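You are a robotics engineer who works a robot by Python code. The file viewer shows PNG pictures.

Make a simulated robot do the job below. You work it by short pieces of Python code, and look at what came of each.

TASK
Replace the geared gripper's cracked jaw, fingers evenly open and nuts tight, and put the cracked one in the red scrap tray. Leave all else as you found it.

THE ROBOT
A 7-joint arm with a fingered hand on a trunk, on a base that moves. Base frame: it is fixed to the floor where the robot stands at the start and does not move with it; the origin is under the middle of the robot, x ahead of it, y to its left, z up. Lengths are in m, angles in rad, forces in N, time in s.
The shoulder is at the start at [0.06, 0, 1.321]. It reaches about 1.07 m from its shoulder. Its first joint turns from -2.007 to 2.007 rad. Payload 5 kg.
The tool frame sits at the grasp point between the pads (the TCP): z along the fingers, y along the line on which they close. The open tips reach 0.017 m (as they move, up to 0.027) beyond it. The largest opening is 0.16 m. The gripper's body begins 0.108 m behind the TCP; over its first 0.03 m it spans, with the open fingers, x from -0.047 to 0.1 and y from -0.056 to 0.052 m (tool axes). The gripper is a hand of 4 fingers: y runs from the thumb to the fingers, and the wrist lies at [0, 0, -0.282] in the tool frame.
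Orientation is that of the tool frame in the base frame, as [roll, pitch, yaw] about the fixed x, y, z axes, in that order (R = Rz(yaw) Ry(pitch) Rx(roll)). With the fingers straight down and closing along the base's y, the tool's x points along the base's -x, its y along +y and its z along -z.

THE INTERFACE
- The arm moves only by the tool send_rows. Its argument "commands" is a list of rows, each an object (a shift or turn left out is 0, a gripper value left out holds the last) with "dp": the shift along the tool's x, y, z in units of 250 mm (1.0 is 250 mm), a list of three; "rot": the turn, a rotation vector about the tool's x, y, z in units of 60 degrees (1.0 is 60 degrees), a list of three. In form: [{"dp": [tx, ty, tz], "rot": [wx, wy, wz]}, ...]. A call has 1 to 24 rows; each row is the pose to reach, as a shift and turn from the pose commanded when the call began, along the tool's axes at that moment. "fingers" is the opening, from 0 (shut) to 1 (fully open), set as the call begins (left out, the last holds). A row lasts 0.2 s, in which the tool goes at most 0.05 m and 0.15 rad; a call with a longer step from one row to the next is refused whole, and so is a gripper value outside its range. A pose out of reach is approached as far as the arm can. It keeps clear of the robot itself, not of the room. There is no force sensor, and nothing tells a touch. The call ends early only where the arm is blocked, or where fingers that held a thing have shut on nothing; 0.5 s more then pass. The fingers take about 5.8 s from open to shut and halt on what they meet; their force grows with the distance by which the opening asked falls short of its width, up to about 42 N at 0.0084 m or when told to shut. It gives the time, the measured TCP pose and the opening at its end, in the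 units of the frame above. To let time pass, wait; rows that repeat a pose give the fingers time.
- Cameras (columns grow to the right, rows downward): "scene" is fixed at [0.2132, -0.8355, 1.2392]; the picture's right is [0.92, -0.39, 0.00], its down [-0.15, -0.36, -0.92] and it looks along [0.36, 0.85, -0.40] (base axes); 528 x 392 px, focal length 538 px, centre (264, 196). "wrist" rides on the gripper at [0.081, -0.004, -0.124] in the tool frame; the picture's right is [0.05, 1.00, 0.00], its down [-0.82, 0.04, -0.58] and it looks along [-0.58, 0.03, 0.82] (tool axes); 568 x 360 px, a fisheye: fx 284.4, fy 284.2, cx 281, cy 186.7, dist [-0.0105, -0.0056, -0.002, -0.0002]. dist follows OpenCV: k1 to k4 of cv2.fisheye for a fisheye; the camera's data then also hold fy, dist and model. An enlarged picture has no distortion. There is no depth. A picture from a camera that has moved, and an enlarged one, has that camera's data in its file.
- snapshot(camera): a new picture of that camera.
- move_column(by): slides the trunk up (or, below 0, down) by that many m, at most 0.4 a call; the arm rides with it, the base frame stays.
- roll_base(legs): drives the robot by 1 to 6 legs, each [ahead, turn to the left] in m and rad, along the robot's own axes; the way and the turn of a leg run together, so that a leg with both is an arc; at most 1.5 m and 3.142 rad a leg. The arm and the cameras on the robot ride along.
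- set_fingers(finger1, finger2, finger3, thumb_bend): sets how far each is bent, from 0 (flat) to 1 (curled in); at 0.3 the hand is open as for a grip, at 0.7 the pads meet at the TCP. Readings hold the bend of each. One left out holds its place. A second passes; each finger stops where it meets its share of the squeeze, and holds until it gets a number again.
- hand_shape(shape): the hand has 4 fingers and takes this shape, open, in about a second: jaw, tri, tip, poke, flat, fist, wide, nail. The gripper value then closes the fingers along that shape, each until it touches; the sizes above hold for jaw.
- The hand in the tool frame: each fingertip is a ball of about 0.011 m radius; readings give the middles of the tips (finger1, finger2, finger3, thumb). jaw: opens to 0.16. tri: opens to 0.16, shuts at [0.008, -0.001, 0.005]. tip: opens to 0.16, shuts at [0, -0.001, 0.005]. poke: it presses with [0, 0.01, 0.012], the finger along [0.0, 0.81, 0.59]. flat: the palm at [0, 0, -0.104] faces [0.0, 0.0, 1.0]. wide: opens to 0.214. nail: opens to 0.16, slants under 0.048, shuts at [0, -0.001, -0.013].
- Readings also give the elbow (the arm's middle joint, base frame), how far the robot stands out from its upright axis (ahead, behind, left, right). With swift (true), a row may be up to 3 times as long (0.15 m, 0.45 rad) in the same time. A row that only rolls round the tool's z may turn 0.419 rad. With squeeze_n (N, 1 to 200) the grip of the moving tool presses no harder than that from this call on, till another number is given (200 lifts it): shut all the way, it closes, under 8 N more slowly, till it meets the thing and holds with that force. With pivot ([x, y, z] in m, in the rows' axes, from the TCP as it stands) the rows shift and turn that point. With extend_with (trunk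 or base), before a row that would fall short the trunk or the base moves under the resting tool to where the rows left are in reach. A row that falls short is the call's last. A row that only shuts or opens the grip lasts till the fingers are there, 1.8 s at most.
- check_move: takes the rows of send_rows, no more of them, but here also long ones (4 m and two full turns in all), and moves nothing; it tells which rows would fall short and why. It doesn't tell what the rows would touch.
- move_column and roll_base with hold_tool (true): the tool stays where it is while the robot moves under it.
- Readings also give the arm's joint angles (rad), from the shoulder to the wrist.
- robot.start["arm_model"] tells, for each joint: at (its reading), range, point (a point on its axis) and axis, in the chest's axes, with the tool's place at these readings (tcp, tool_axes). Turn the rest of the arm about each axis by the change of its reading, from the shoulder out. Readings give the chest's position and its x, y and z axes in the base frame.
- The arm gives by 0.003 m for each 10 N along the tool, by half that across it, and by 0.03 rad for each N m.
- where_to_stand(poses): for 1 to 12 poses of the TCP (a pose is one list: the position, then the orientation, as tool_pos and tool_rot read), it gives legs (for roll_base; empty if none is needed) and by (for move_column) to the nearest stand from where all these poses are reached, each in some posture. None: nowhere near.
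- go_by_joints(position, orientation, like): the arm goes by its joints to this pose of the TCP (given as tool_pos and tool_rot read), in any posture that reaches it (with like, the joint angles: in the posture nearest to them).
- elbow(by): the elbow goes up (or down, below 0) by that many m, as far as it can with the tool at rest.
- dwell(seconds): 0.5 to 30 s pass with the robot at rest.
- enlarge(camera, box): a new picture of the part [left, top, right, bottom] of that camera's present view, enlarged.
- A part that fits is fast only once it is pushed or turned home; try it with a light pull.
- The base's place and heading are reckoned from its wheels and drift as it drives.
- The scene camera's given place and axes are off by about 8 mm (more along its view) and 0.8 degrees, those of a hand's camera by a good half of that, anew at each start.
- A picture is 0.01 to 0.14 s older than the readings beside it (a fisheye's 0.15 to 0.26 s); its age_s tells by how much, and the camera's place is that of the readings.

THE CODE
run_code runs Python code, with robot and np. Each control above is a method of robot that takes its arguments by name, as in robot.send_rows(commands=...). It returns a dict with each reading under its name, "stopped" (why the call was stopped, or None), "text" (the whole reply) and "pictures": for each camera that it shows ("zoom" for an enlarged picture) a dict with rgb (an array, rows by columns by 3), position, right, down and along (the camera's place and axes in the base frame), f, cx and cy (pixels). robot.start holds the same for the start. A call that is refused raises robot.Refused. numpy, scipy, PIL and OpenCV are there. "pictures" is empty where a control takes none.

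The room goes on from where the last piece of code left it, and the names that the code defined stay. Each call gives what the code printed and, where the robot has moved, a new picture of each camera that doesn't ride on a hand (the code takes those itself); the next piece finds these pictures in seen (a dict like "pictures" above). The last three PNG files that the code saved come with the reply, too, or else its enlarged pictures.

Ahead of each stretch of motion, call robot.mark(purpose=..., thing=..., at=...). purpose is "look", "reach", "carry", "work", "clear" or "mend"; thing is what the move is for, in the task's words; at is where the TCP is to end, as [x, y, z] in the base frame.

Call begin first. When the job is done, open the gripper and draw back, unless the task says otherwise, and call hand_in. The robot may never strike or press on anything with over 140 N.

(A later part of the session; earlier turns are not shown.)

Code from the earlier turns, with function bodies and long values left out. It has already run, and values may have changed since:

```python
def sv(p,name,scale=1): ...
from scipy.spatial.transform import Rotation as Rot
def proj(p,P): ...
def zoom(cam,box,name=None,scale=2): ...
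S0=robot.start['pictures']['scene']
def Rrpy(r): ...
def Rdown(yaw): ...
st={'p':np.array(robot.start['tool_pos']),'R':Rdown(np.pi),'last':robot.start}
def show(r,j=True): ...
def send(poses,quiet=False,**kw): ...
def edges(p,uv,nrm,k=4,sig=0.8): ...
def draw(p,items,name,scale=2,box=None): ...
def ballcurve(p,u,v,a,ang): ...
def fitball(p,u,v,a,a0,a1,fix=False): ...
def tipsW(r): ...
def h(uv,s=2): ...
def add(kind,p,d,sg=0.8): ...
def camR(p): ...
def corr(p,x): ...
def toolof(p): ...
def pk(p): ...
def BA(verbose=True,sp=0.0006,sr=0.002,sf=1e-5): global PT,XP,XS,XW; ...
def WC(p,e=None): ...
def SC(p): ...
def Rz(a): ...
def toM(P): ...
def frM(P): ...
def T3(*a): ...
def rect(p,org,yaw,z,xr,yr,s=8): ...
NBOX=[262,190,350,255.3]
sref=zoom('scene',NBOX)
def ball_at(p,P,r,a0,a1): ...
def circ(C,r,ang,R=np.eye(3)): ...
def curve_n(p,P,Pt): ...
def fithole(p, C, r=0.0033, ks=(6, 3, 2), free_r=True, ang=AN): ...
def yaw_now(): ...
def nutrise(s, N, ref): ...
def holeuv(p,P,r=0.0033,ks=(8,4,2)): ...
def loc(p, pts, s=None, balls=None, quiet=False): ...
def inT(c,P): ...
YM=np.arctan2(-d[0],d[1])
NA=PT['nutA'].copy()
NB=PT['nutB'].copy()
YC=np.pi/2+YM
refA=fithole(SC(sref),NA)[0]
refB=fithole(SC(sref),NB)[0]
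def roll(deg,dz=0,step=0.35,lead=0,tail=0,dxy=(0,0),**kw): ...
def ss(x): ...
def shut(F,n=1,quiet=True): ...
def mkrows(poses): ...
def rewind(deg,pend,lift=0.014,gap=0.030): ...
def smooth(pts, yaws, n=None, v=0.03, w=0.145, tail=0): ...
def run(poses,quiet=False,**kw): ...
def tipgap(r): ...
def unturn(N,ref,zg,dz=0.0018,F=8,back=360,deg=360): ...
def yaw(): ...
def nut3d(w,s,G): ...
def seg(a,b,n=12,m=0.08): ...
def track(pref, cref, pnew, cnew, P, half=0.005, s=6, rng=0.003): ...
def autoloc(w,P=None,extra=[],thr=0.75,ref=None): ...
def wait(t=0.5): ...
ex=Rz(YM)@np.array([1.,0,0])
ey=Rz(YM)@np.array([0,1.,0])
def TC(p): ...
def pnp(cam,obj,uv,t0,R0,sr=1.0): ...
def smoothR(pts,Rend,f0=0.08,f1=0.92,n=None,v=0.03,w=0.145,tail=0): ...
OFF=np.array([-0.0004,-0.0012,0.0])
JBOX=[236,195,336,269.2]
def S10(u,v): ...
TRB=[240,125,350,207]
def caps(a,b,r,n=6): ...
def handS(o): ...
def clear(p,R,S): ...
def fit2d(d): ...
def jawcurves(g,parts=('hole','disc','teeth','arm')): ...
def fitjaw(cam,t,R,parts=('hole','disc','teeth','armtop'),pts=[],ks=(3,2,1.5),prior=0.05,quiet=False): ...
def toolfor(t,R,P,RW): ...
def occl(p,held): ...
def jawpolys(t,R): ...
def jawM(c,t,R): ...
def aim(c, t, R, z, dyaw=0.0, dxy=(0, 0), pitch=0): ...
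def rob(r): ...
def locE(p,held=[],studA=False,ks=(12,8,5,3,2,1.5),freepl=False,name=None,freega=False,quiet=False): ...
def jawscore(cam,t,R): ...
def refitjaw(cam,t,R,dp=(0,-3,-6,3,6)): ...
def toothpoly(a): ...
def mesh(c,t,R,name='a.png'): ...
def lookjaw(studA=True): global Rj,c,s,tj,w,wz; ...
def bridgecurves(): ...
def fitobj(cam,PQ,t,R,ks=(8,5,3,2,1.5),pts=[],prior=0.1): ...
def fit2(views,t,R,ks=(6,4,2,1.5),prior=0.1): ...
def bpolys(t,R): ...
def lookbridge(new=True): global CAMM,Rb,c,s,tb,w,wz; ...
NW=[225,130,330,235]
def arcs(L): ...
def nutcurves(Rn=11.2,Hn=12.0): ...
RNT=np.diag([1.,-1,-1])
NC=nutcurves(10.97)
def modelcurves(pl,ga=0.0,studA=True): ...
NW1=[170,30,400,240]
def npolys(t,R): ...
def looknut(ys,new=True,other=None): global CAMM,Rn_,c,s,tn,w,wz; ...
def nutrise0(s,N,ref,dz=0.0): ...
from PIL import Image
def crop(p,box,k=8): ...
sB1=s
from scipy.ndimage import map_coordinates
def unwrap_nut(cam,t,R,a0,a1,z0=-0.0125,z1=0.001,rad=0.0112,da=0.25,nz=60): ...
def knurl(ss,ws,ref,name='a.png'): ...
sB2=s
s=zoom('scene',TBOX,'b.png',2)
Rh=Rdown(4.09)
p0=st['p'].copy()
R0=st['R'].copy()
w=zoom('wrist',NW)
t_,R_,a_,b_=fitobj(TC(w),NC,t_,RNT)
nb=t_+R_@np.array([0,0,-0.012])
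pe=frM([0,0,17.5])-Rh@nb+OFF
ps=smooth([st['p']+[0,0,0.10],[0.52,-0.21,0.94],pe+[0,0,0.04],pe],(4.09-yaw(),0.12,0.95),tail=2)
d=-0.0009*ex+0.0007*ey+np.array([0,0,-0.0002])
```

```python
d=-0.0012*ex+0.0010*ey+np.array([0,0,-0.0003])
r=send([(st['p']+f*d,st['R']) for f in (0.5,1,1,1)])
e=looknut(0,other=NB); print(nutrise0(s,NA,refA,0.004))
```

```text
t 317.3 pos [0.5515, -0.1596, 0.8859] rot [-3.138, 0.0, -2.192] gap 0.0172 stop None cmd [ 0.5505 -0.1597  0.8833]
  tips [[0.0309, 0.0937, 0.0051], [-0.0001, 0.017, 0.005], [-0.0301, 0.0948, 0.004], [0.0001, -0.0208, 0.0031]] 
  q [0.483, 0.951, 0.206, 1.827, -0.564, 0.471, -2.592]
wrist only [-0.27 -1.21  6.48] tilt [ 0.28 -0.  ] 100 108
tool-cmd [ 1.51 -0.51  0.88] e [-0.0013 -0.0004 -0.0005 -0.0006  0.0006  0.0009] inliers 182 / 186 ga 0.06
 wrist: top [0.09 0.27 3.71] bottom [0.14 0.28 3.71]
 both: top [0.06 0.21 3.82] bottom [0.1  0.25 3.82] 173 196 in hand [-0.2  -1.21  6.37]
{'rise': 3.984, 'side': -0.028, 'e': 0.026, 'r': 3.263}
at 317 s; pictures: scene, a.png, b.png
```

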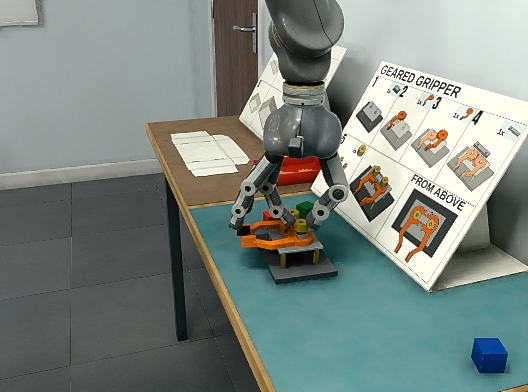

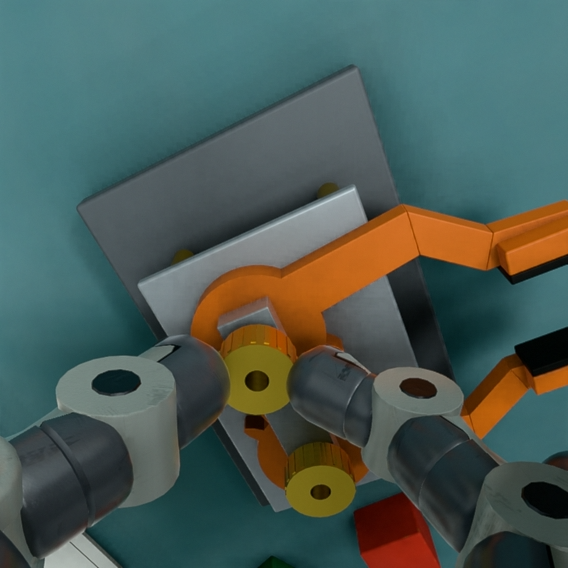

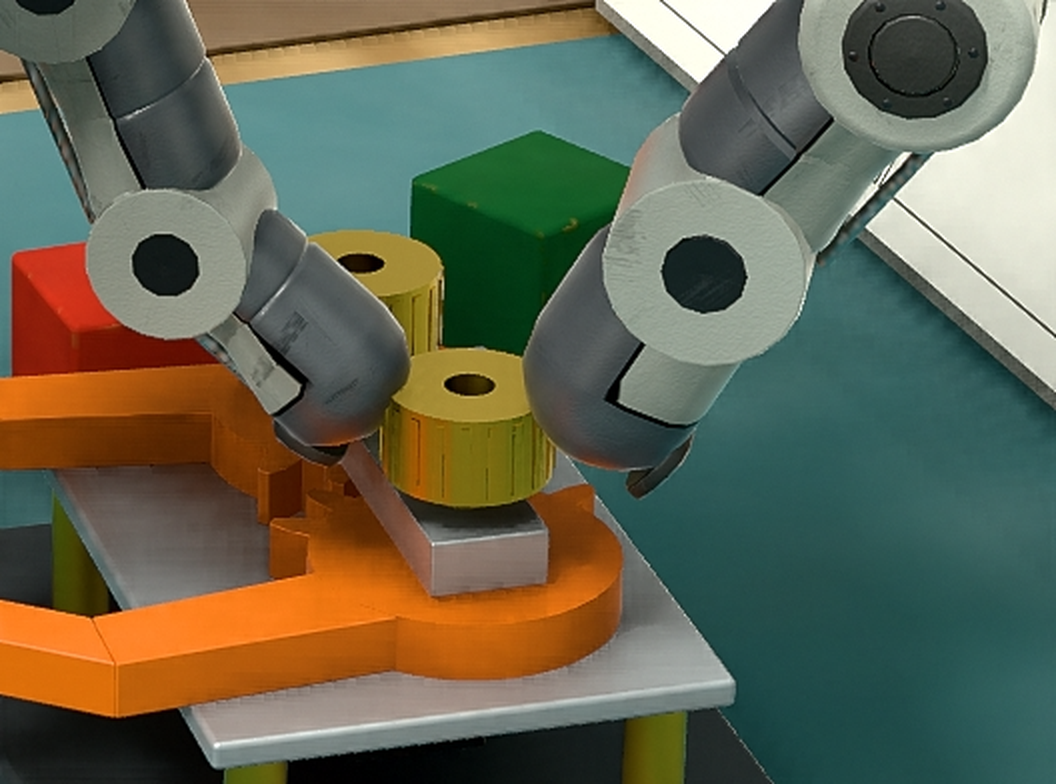

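```python
robot.mark(purpose="work",thing="near nut",at=[float(x) for x in NA+[0,0,0.0085]])
a=np.radians(375); rest=a-0.05-0.14-0.17; m=int(np.ceil(rest/0.33)); sp=np.r_[0.05,0.14,np.ones(m)*rest/m,0.17]; S_=np.cumsum(sp)
p0=st['p'].copy(); R0=st['R'].copy(); p1=NA+OFF+[0,0,0.009]
poses=[((p0+p1)/2 if i==0 else p1-np.array([0,0,0.0005])*x/a,Rz(-x)@R0) for i,x in enumerate(S_)]
print(len(poses))
r=send(poses+[poses[-1]])
s=zoom('scene',NBOX,'b.png'); print(nutrise0(s,NA,refA,0.003), nutrise0(s,NB,refB))
w=zoom('wrist',NW1,'a.png',1)
```

```text
22
t 322.1 pos [0.5515, -0.161, 0.885] rot [-3.138, 0.005, -2.456] gap 0.0153 stop None cmd [ 0.5527 -0.1621  0.8825]
  tips [[0.0309, 0.0937, 0.0051], [0.0006, 0.0167, 0.0062], [-0.0299, 0.0929, 0.0042], [0.0001, -0.0197, 0.0044]] 
  q [-0.466, 1.361, -1.012, 1.826, 1.178, 1.152, 2.44]
{'rise': 2.923, 'side': -0.026, 'e': 0.024, 'r': 3.236} {'rise': -0.071, 'side': -0.101, 'e': 0.057, 'r': 3.295}
at 322 s; pictures: scene, b.png, a.png
```

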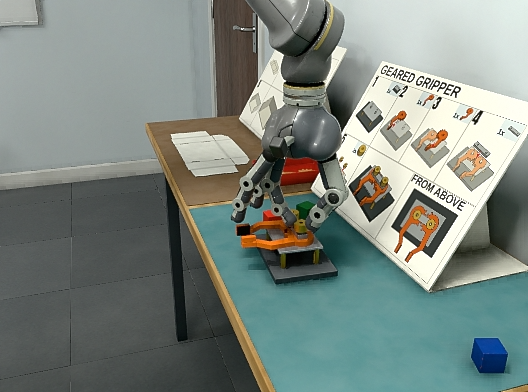

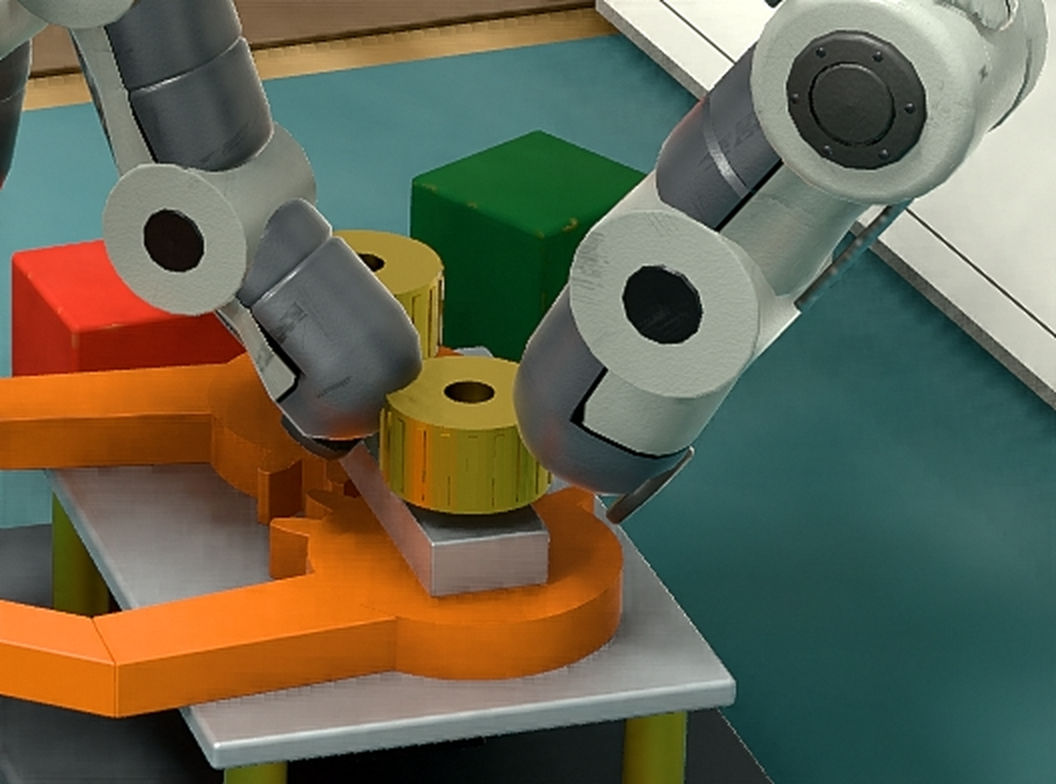

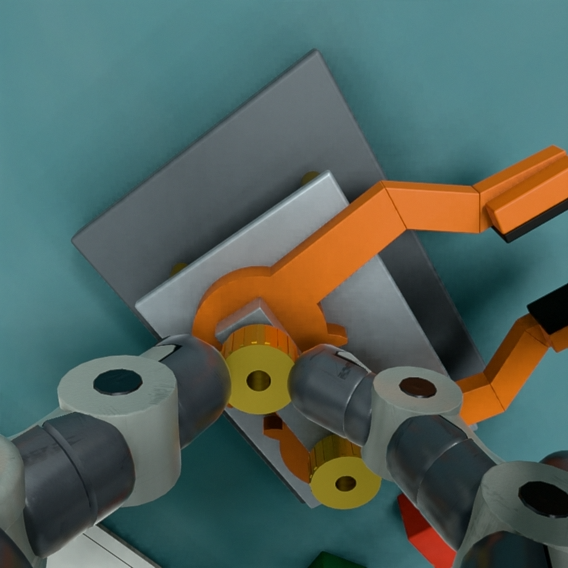

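```python
robot.mark(purpose="work",thing="near nut",at=[float(x) for x in (NA+[0,0,0.0075])])
exp=2.923
for k,(back,fw) in enumerate([(381,-386),(386,-386),(386,-204)]):
    r=rewind(back,NA+OFF+[0,0,0.0075],lift=0.014)
    if r['stopped']: break
    r=shut(8); print('gap',r['finger_gap'])
    if r['finger_gap']<0.012: break
    r=roll(fw,step=0.33,tail=1)
    if r['stopped']: break
    exp+=fw/360
    s=zoom('scene',NBOX,'b.png'); m_=nutrise0(s,NA,refA,exp/1000); print(m_, round(exp,3), yaw())
    if abs(m_['rise']-exp)>0.25: break
    exp=m_['rise']
w=zoom('wrist',NW1,'a.png',1); sA0=s
```

```text
gap 0.0181
t 334.1 pos [0.5534, -0.1607, 0.8818] rot [3.136, -0.001, -2.55] gap 0.0163 stop None cmd [ 0.5527 -0.1621  0.8815]
  tips [[0.0301, 0.0943, 0.005], [-0.0003, 0.0186, 0.0059], [-0.0297, 0.0949, 0.0036], [0.0004, -0.021, 0.0033]] 
  q [-0.466, 1.375, -1.016, 1.813, 1.173, 1.168, 2.534]
{'rise': 1.922, 'side': -0.047, 'e': 0.008, 'r': 3.259} 1.851 -2.5422511575784528
gap 0.0187
t 346.3 pos [0.5534, -0.1604, 0.8812] rot [3.14, -0.001, -2.543] gap 0.0179 stop None cmd [ 0.5527 -0.1621  0.8815]
  tips [[0.0303, 0.0951, 0.0043], [-0.0007, 0.0179, 0.0054], [-0.0303, 0.094, 0.004], [-0.0006, -0.0198, 0.0034]] 
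  q [-0.464, 1.368, -1.012, 1.817, 1.171, 1.159, 2.531]
{'rise': 0.819, 'side': -0.041, 'e': 0.025, 'r': 3.26} 0.85 -2.542251157578454
gap 0.0187
t 356.3 pos [0.5532, -0.1611, 0.8804] rot [-3.141, 0.002, 0.63] gap 0.0175 stop None cmd [ 0.5527 -0.1621  0.8815]
  tips [[0.0295, 0.1022, 0.0016], [0.0001, 0.0184, 0.0063], [-0.0304, 0.0942, 0.0041], [0.0004, -0.0197, 0.0032]] 
  q [-0.072, 1.025, -0.471, 1.817, 0.726, 0.613, -0.215]
{'rise': 0.267, 'side': -0.049, 'e': 0.019, 'r': 3.249} 0.252 0.6342480810512252
at 356 s; pictures: scene, b.png, a.png
```

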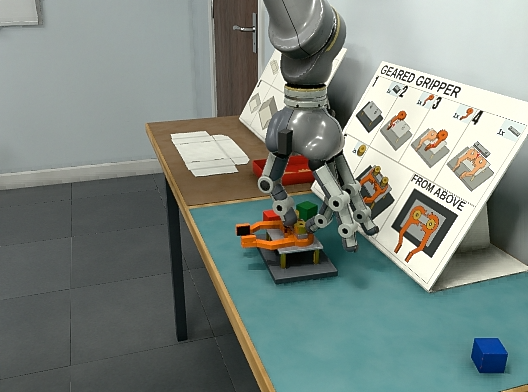

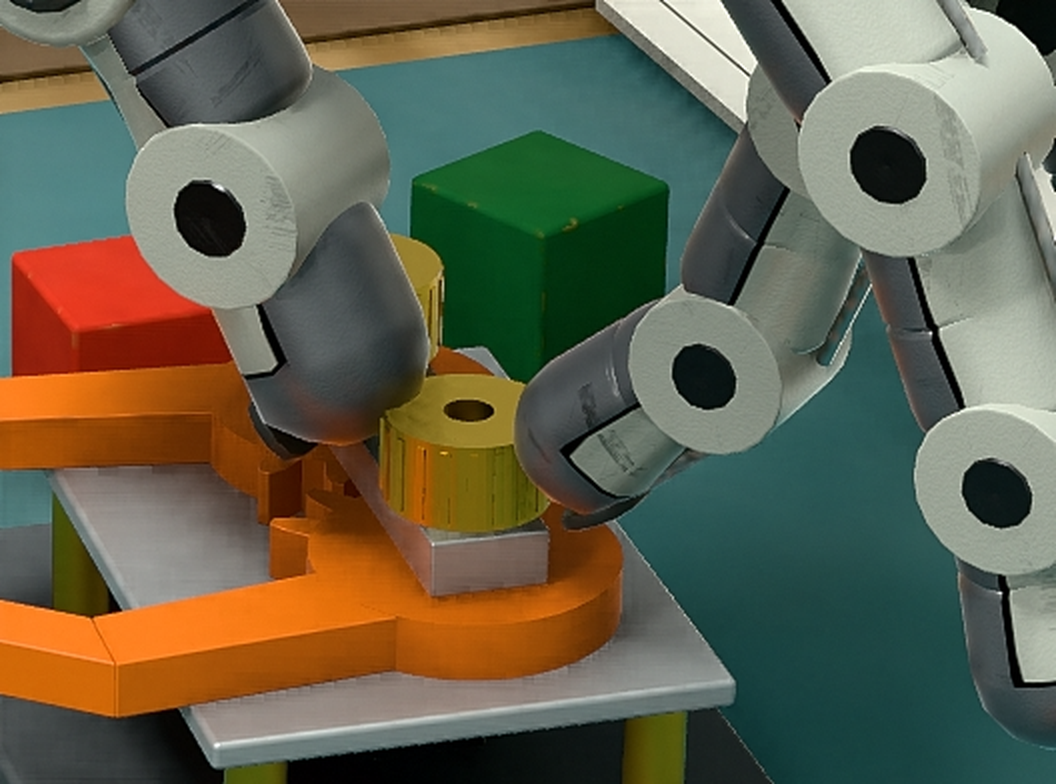

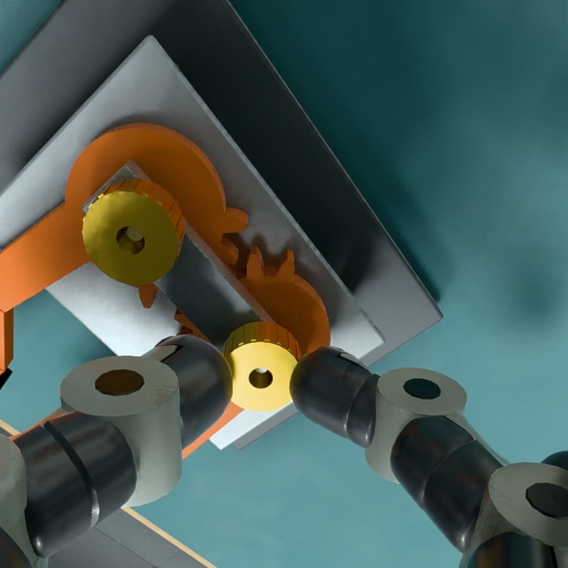

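```python
robot.mark(purpose="work",thing="near nut",at=[float(x) for x in (NA+[0,0,0.0025])])
r=rewind(np.degrees(YC+0.73-yaw()),NA+OFF+[0,0,0.0024],lift=0.0051)
r=shut(22,quiet=False)
r=roll(-84,step=0.2,tail=1)
sA1=zoom('scene',NBOX); m_=nutrise0(sA1,NA,refA); print(m_, yaw())
assert not r['stopped'] and r['finger_gap']>0.012
r=roll(84,step=0.3,lead=2,fingers=0.030/0.16,quiet=True)
r=shut(22,quiet=False)
w0=zoom('wrist',NW)
r=roll(-84,step=0.14,tail=2)
s=zoom('scene',NBOX,'b.png'); print(nutrise0(s,NA,refA), yaw())
w=zoom('wrist',NW)
knurl([sref,sA0,sA1,s],[w0,w],refA); sA2=s
```

```text
t 361.1 pos [0.5525, -0.1605, 0.877] rot [3.14, 0.005, 2.148] gap 0.0152 stop None cmd [ 0.5527 -0.1621  0.8764]
  tips [[0.03, 0.1105, -0.0041], [0.0, 0.0176, 0.0057], [-0.03, 0.1098, -0.0033], [0.0001, -0.0187, 0.0035]] 
  q [0.202, 0.963, -0.138, 1.819, 0.199, 0.435, -1.257]
t 363.3 pos [0.5526, -0.16, 0.8764] rot [-3.142, -0.001, 0.685] gap 0.0153 stop None cmd [ 0.5527 -0.1621  0.8764]
  tips [[0.0306, 0.0944, 0.0057], [0.0, 0.0176, 0.0057], [-0.0301, 0.0976, 0.0043], [0.0001, -0.0187, 0.0035]] 
  q [-0.047, 1.03, -0.442, 1.813, 0.719, 0.583, -0.257]
{'rise': 0.037, 'side': -0.03, 'e': 0.009, 'r': 3.263} 0.6860929942050484
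t 367.7 pos [0.5532, -0.1602, 0.876] rot [3.137, 0.002, 2.152] gap 0.0162 stop None cmd [ 0.5527 -0.1621  0.8764]
  tips [[0.0297, 0.111, -0.0045], [-0.0004, 0.0176, 0.0063], [-0.0298, 0.1112, -0.0034], [0.0006, -0.0197, 0.003]] 
  q [0.204, 0.963, -0.136, 1.815, 0.202, 0.436, -1.265]
t 370.6 pos [0.5531, -0.1609, 0.877] rot [3.138, -0.006, 0.692] gap 0.0159 stop None cmd [ 0.5527 -0.1621  0.8764]
  tips [[0.0294, 0.0954, 0.0043], [-0.0004, 0.0176, 0.0063], [-0.029, 0.0942, 0.0038], [0.0006, -0.0197, 0.003]] 
  q [-0.049, 1.028, -0.443, 1.817, 0.726, 0.581, -0.271]
{'rise': -0.139, 'side': -0.018, 'e': 0.034, 'r': 3.244} 0.6860929942050484
at 371 s; pictures: scene, b.png, a.png
```

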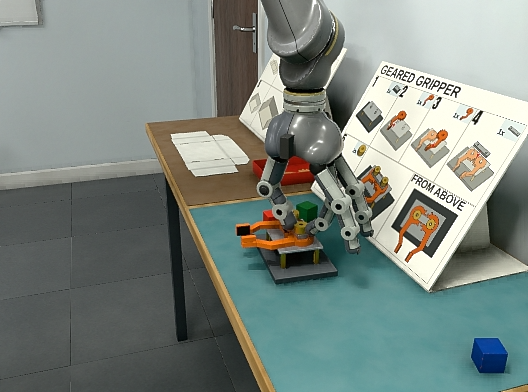

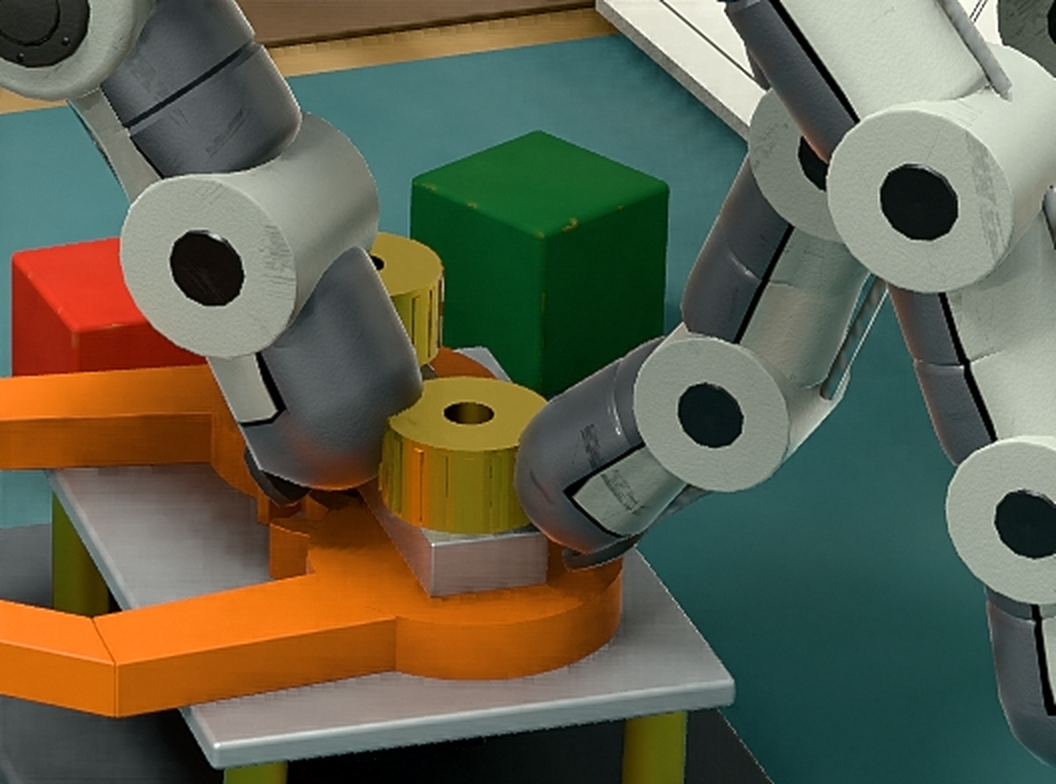

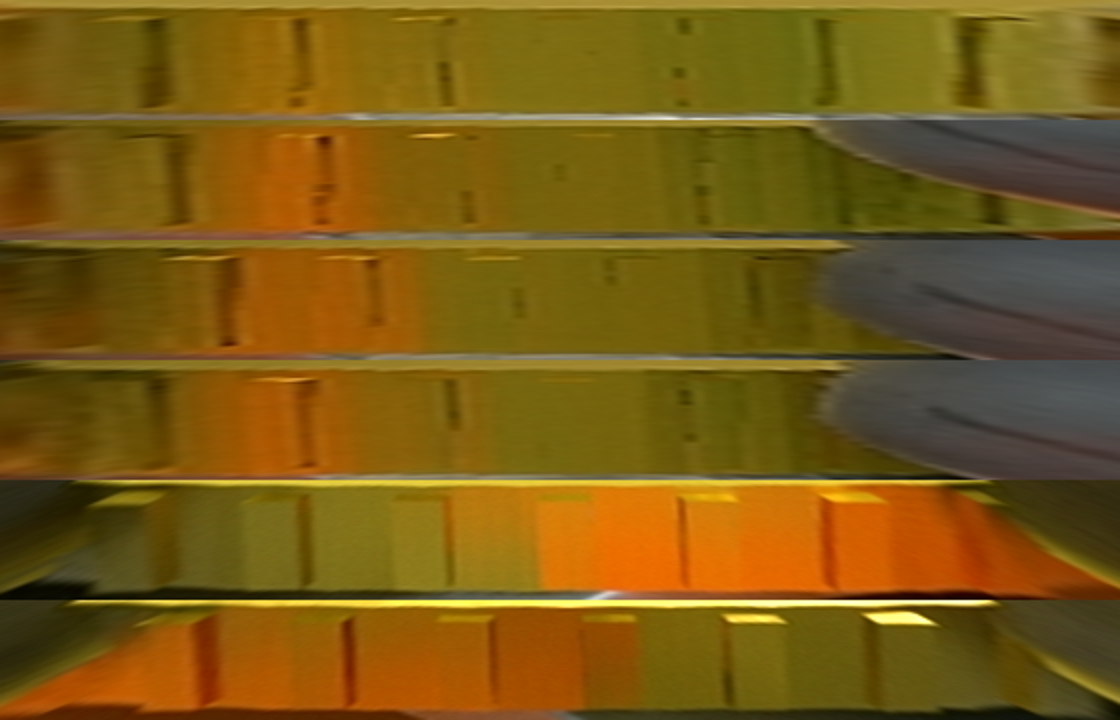

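```python
pe=np.array([0.50,-0.14,1.04])
robot.mark(purpose="clear",thing="geared gripper",at=[float(x) for x in pe])
r=send([(st['p'],st['R'])]*2+[(st['p']+[0,0,0.008],st['R'])],fingers=0.034/0.16,quiet=True) if False else None
ps=smooth([st['p']+[0,0,0.08],[0.535,-0.155,1.0],pe],(YC-yaw(),0.25,1.0),tail=2)
r=run([(st['p'],st['R'])]*2+ps,fingers=0.040/0.16)
s=zoom('scene',NBOX); print('A',nutrise0(s,NA,refA),'B',nutrise0(s,NB,refB)); sF=s
sJ=zoom('scene',JBOX,'b.png')
wf=robot.snapshot(camera='wrist')['pictures']['wrist']; sv(wf,'a.png',2)
```

```text
t 374.2 pos [0.499, -0.1388, 1.0412] rot [-3.138, 0.001, 1.423] gap 0.0415 stop None cmd [ 0.5  -0.14  1.04]
  tips [[0.0301, 0.1254, -0.015], [-0.001, 0.0312, 0.006], [-0.0302, 0.1242, -0.0152], [-0.0001, -0.0324, 0.0035]] 
  q [-0.117, 0.567, -0.49, 2.084, 0.284, 0.696, -0.731]
A {'rise': -0.06, 'side': -0.027, 'e': 0.027, 'r': 3.27} B {'rise': -0.079, 'side': 0.001, 'e': 0.02, 'r': 3.252}
at 374 s; pictures: scene, b.png, a.png
```

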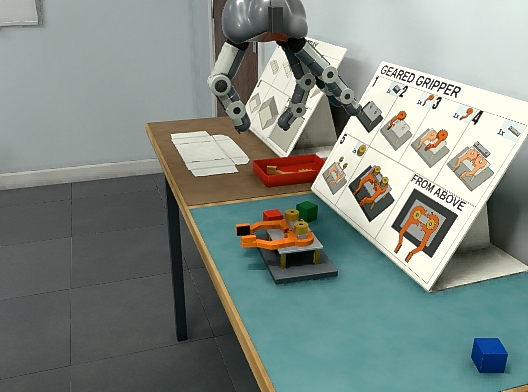

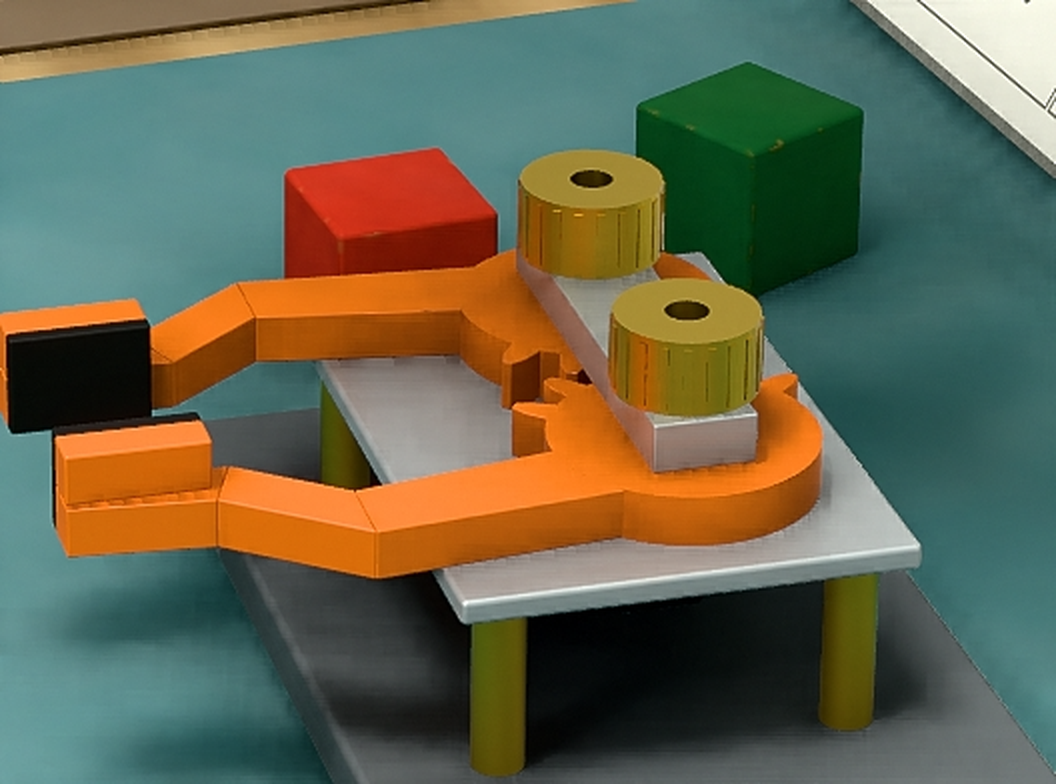

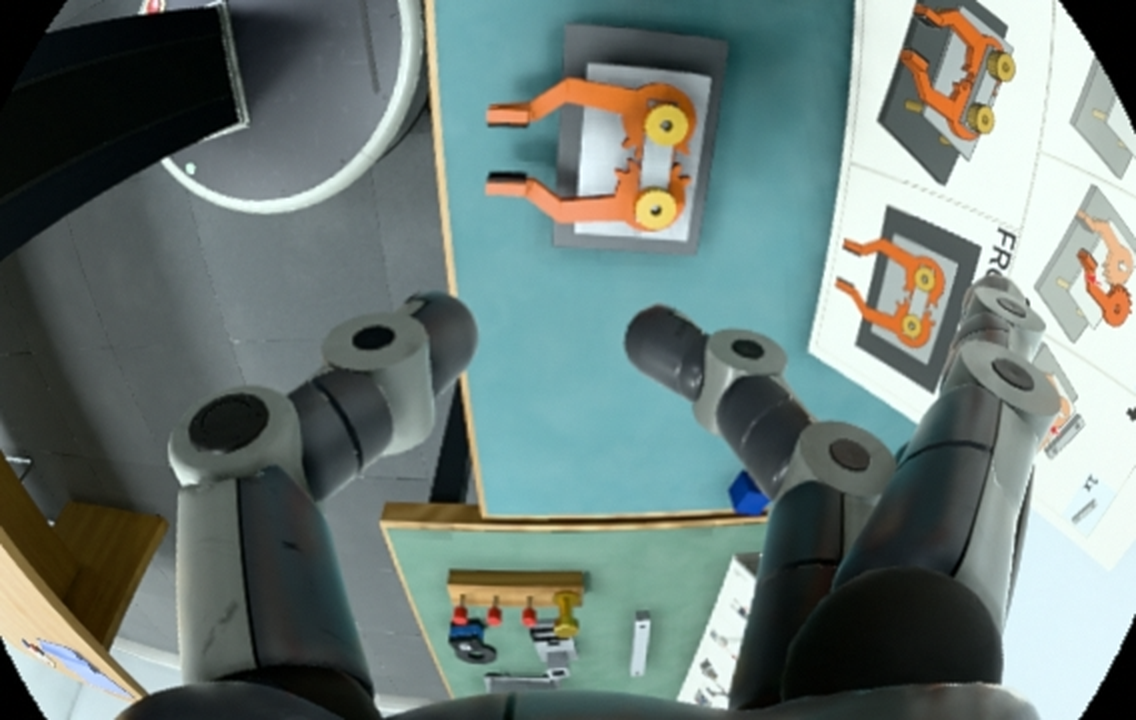

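```python
wz=zoom('wrist',[232,2,372,142])
c=WC(wz,np.zeros(6))
# top view at the jaws' height, in the model's axes
def topview(c,z,k=6):
    X,Y=np.meshgrid(np.arange(-115,45,1/k),np.arange(84,-36,-1/k))
    P=np.array([frM([0,0,z])])+np.c_[X.ravel()]*ex/1000+np.c_[Y.ravel()]*ey/1000
    uv=proj(c,P); img=np.asarray(c['rgb']).astype(float)
    return np.stack([map_coordinates(img[...,i],[uv[:,1],uv[:,0]],order=1) for i in range(3)],-1).reshape(X.shape+(3,))
held=npolys(c['R'].T@(NA-c['t']),c['R'].T)+npolys(c['R'].T@(NB-c['t']),c['R'].T)+bpolys(c['R'].T@(frM([0,24,8.4])-c['t']),c['R'].T@Rz(YM))
CAMM=toM(wz['position'])
c=locE(wz,held,freega=True)
tv=topview(c,0)
tj,Rj=fitjaw(c,frM([0,0,0]),Rz(YM),parts=('disc','armtop'),prior=0.02,quiet=True)
print('new jaw',toM(tj).round(2),Rot.from_matrix(Rz(YM).T@Rj).as_euler('xyz',degrees=True).round(2))
Image.fromarray(np.vstack([tv,(tv+tv[::-1])/2]).clip(0,255).astype(np.uint8)).save('a.png')
sn=robot.snapshot(camera='scene')['pictures']['scene']
a0=np.asarray(S0['rgb'] if isinstance(S0,dict) else S0).astype(np.uint8); a1=np.asarray(sn['rgb']).astype(np.uint8)
tr=np.asarray(zoom('scene',TRB)['rgb']).astype(np.uint8)
df=np.clip(np.abs(a0.astype(int)-a1)*3,0,255).astype(np.uint8)
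im=Image.new('RGB',(1056,784)); 
for k,x in enumerate((a0,a1,df,tr)): im.paste(Image.fromarray(x),((k%2)*528,(k//2)*392))
im.resize((1584,1176),Image.BICUBIC).save('b.png')
knurl([sref,sA2,sF],[],refA,'/tmp/k1.png'); knurl([sref,sB1,sB2,sF],[],refB,'/tmp/k2.png')
im=Image.new('RGB',(1120,860)); im.paste(Image.open('/tmp/k1.png'),(0,0)); im.paste(Image.open('/tmp/k2.png'),(0,380))
import os; os.remove('/tmp/k1.png'); os.remove('/tmp/k2.png'); im.save('c.png')
```

```text
tool-cmd [0.68 1.81 1.17] e [ 0.002   0.0001 -0.0007 -0.0008 -0.0014  0.0001] inliers 356 / 362 ga 0.16
new jaw [ 0.24  0.19 -0.08] [ 0.05  0.13 -0.66]
at 374 s; pictures: a.png, b.png, c.png
```

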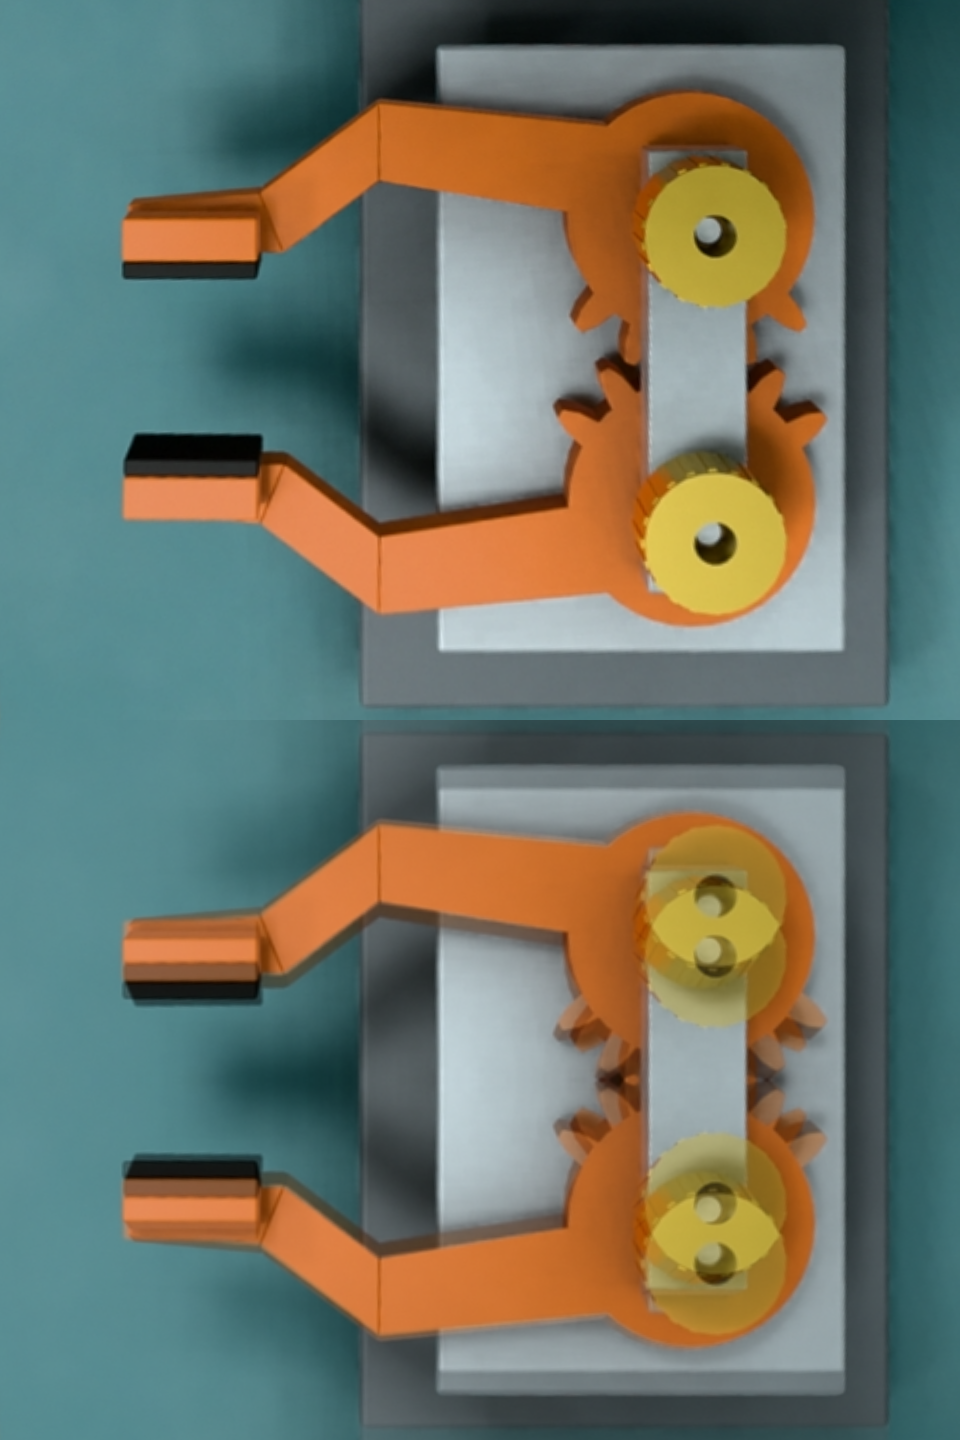

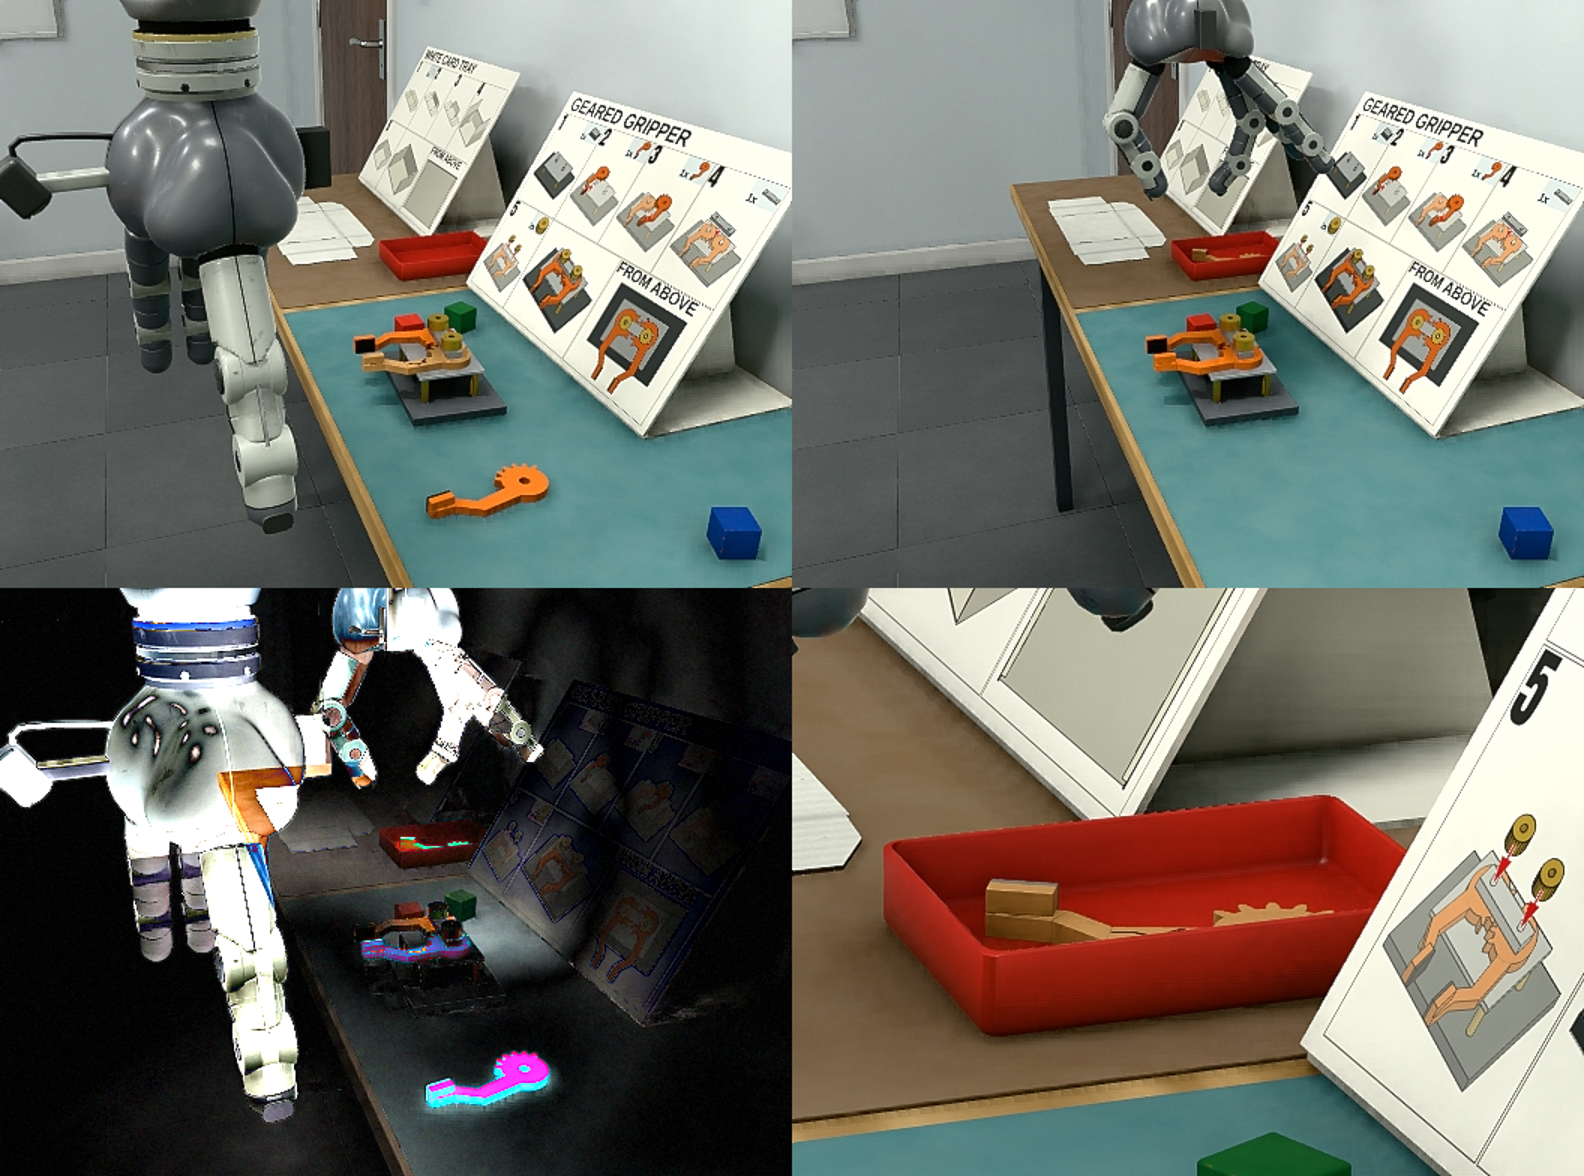

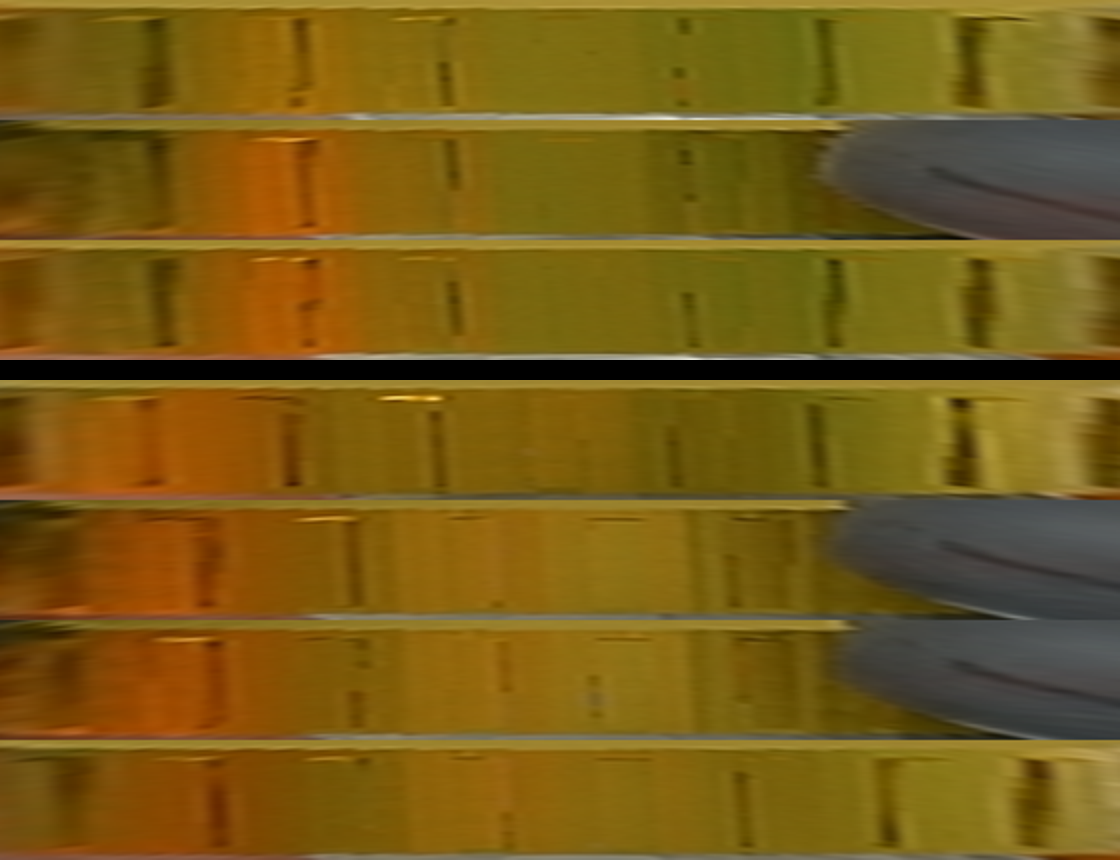

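Request:
hand_in()

```text
Handed in.
```

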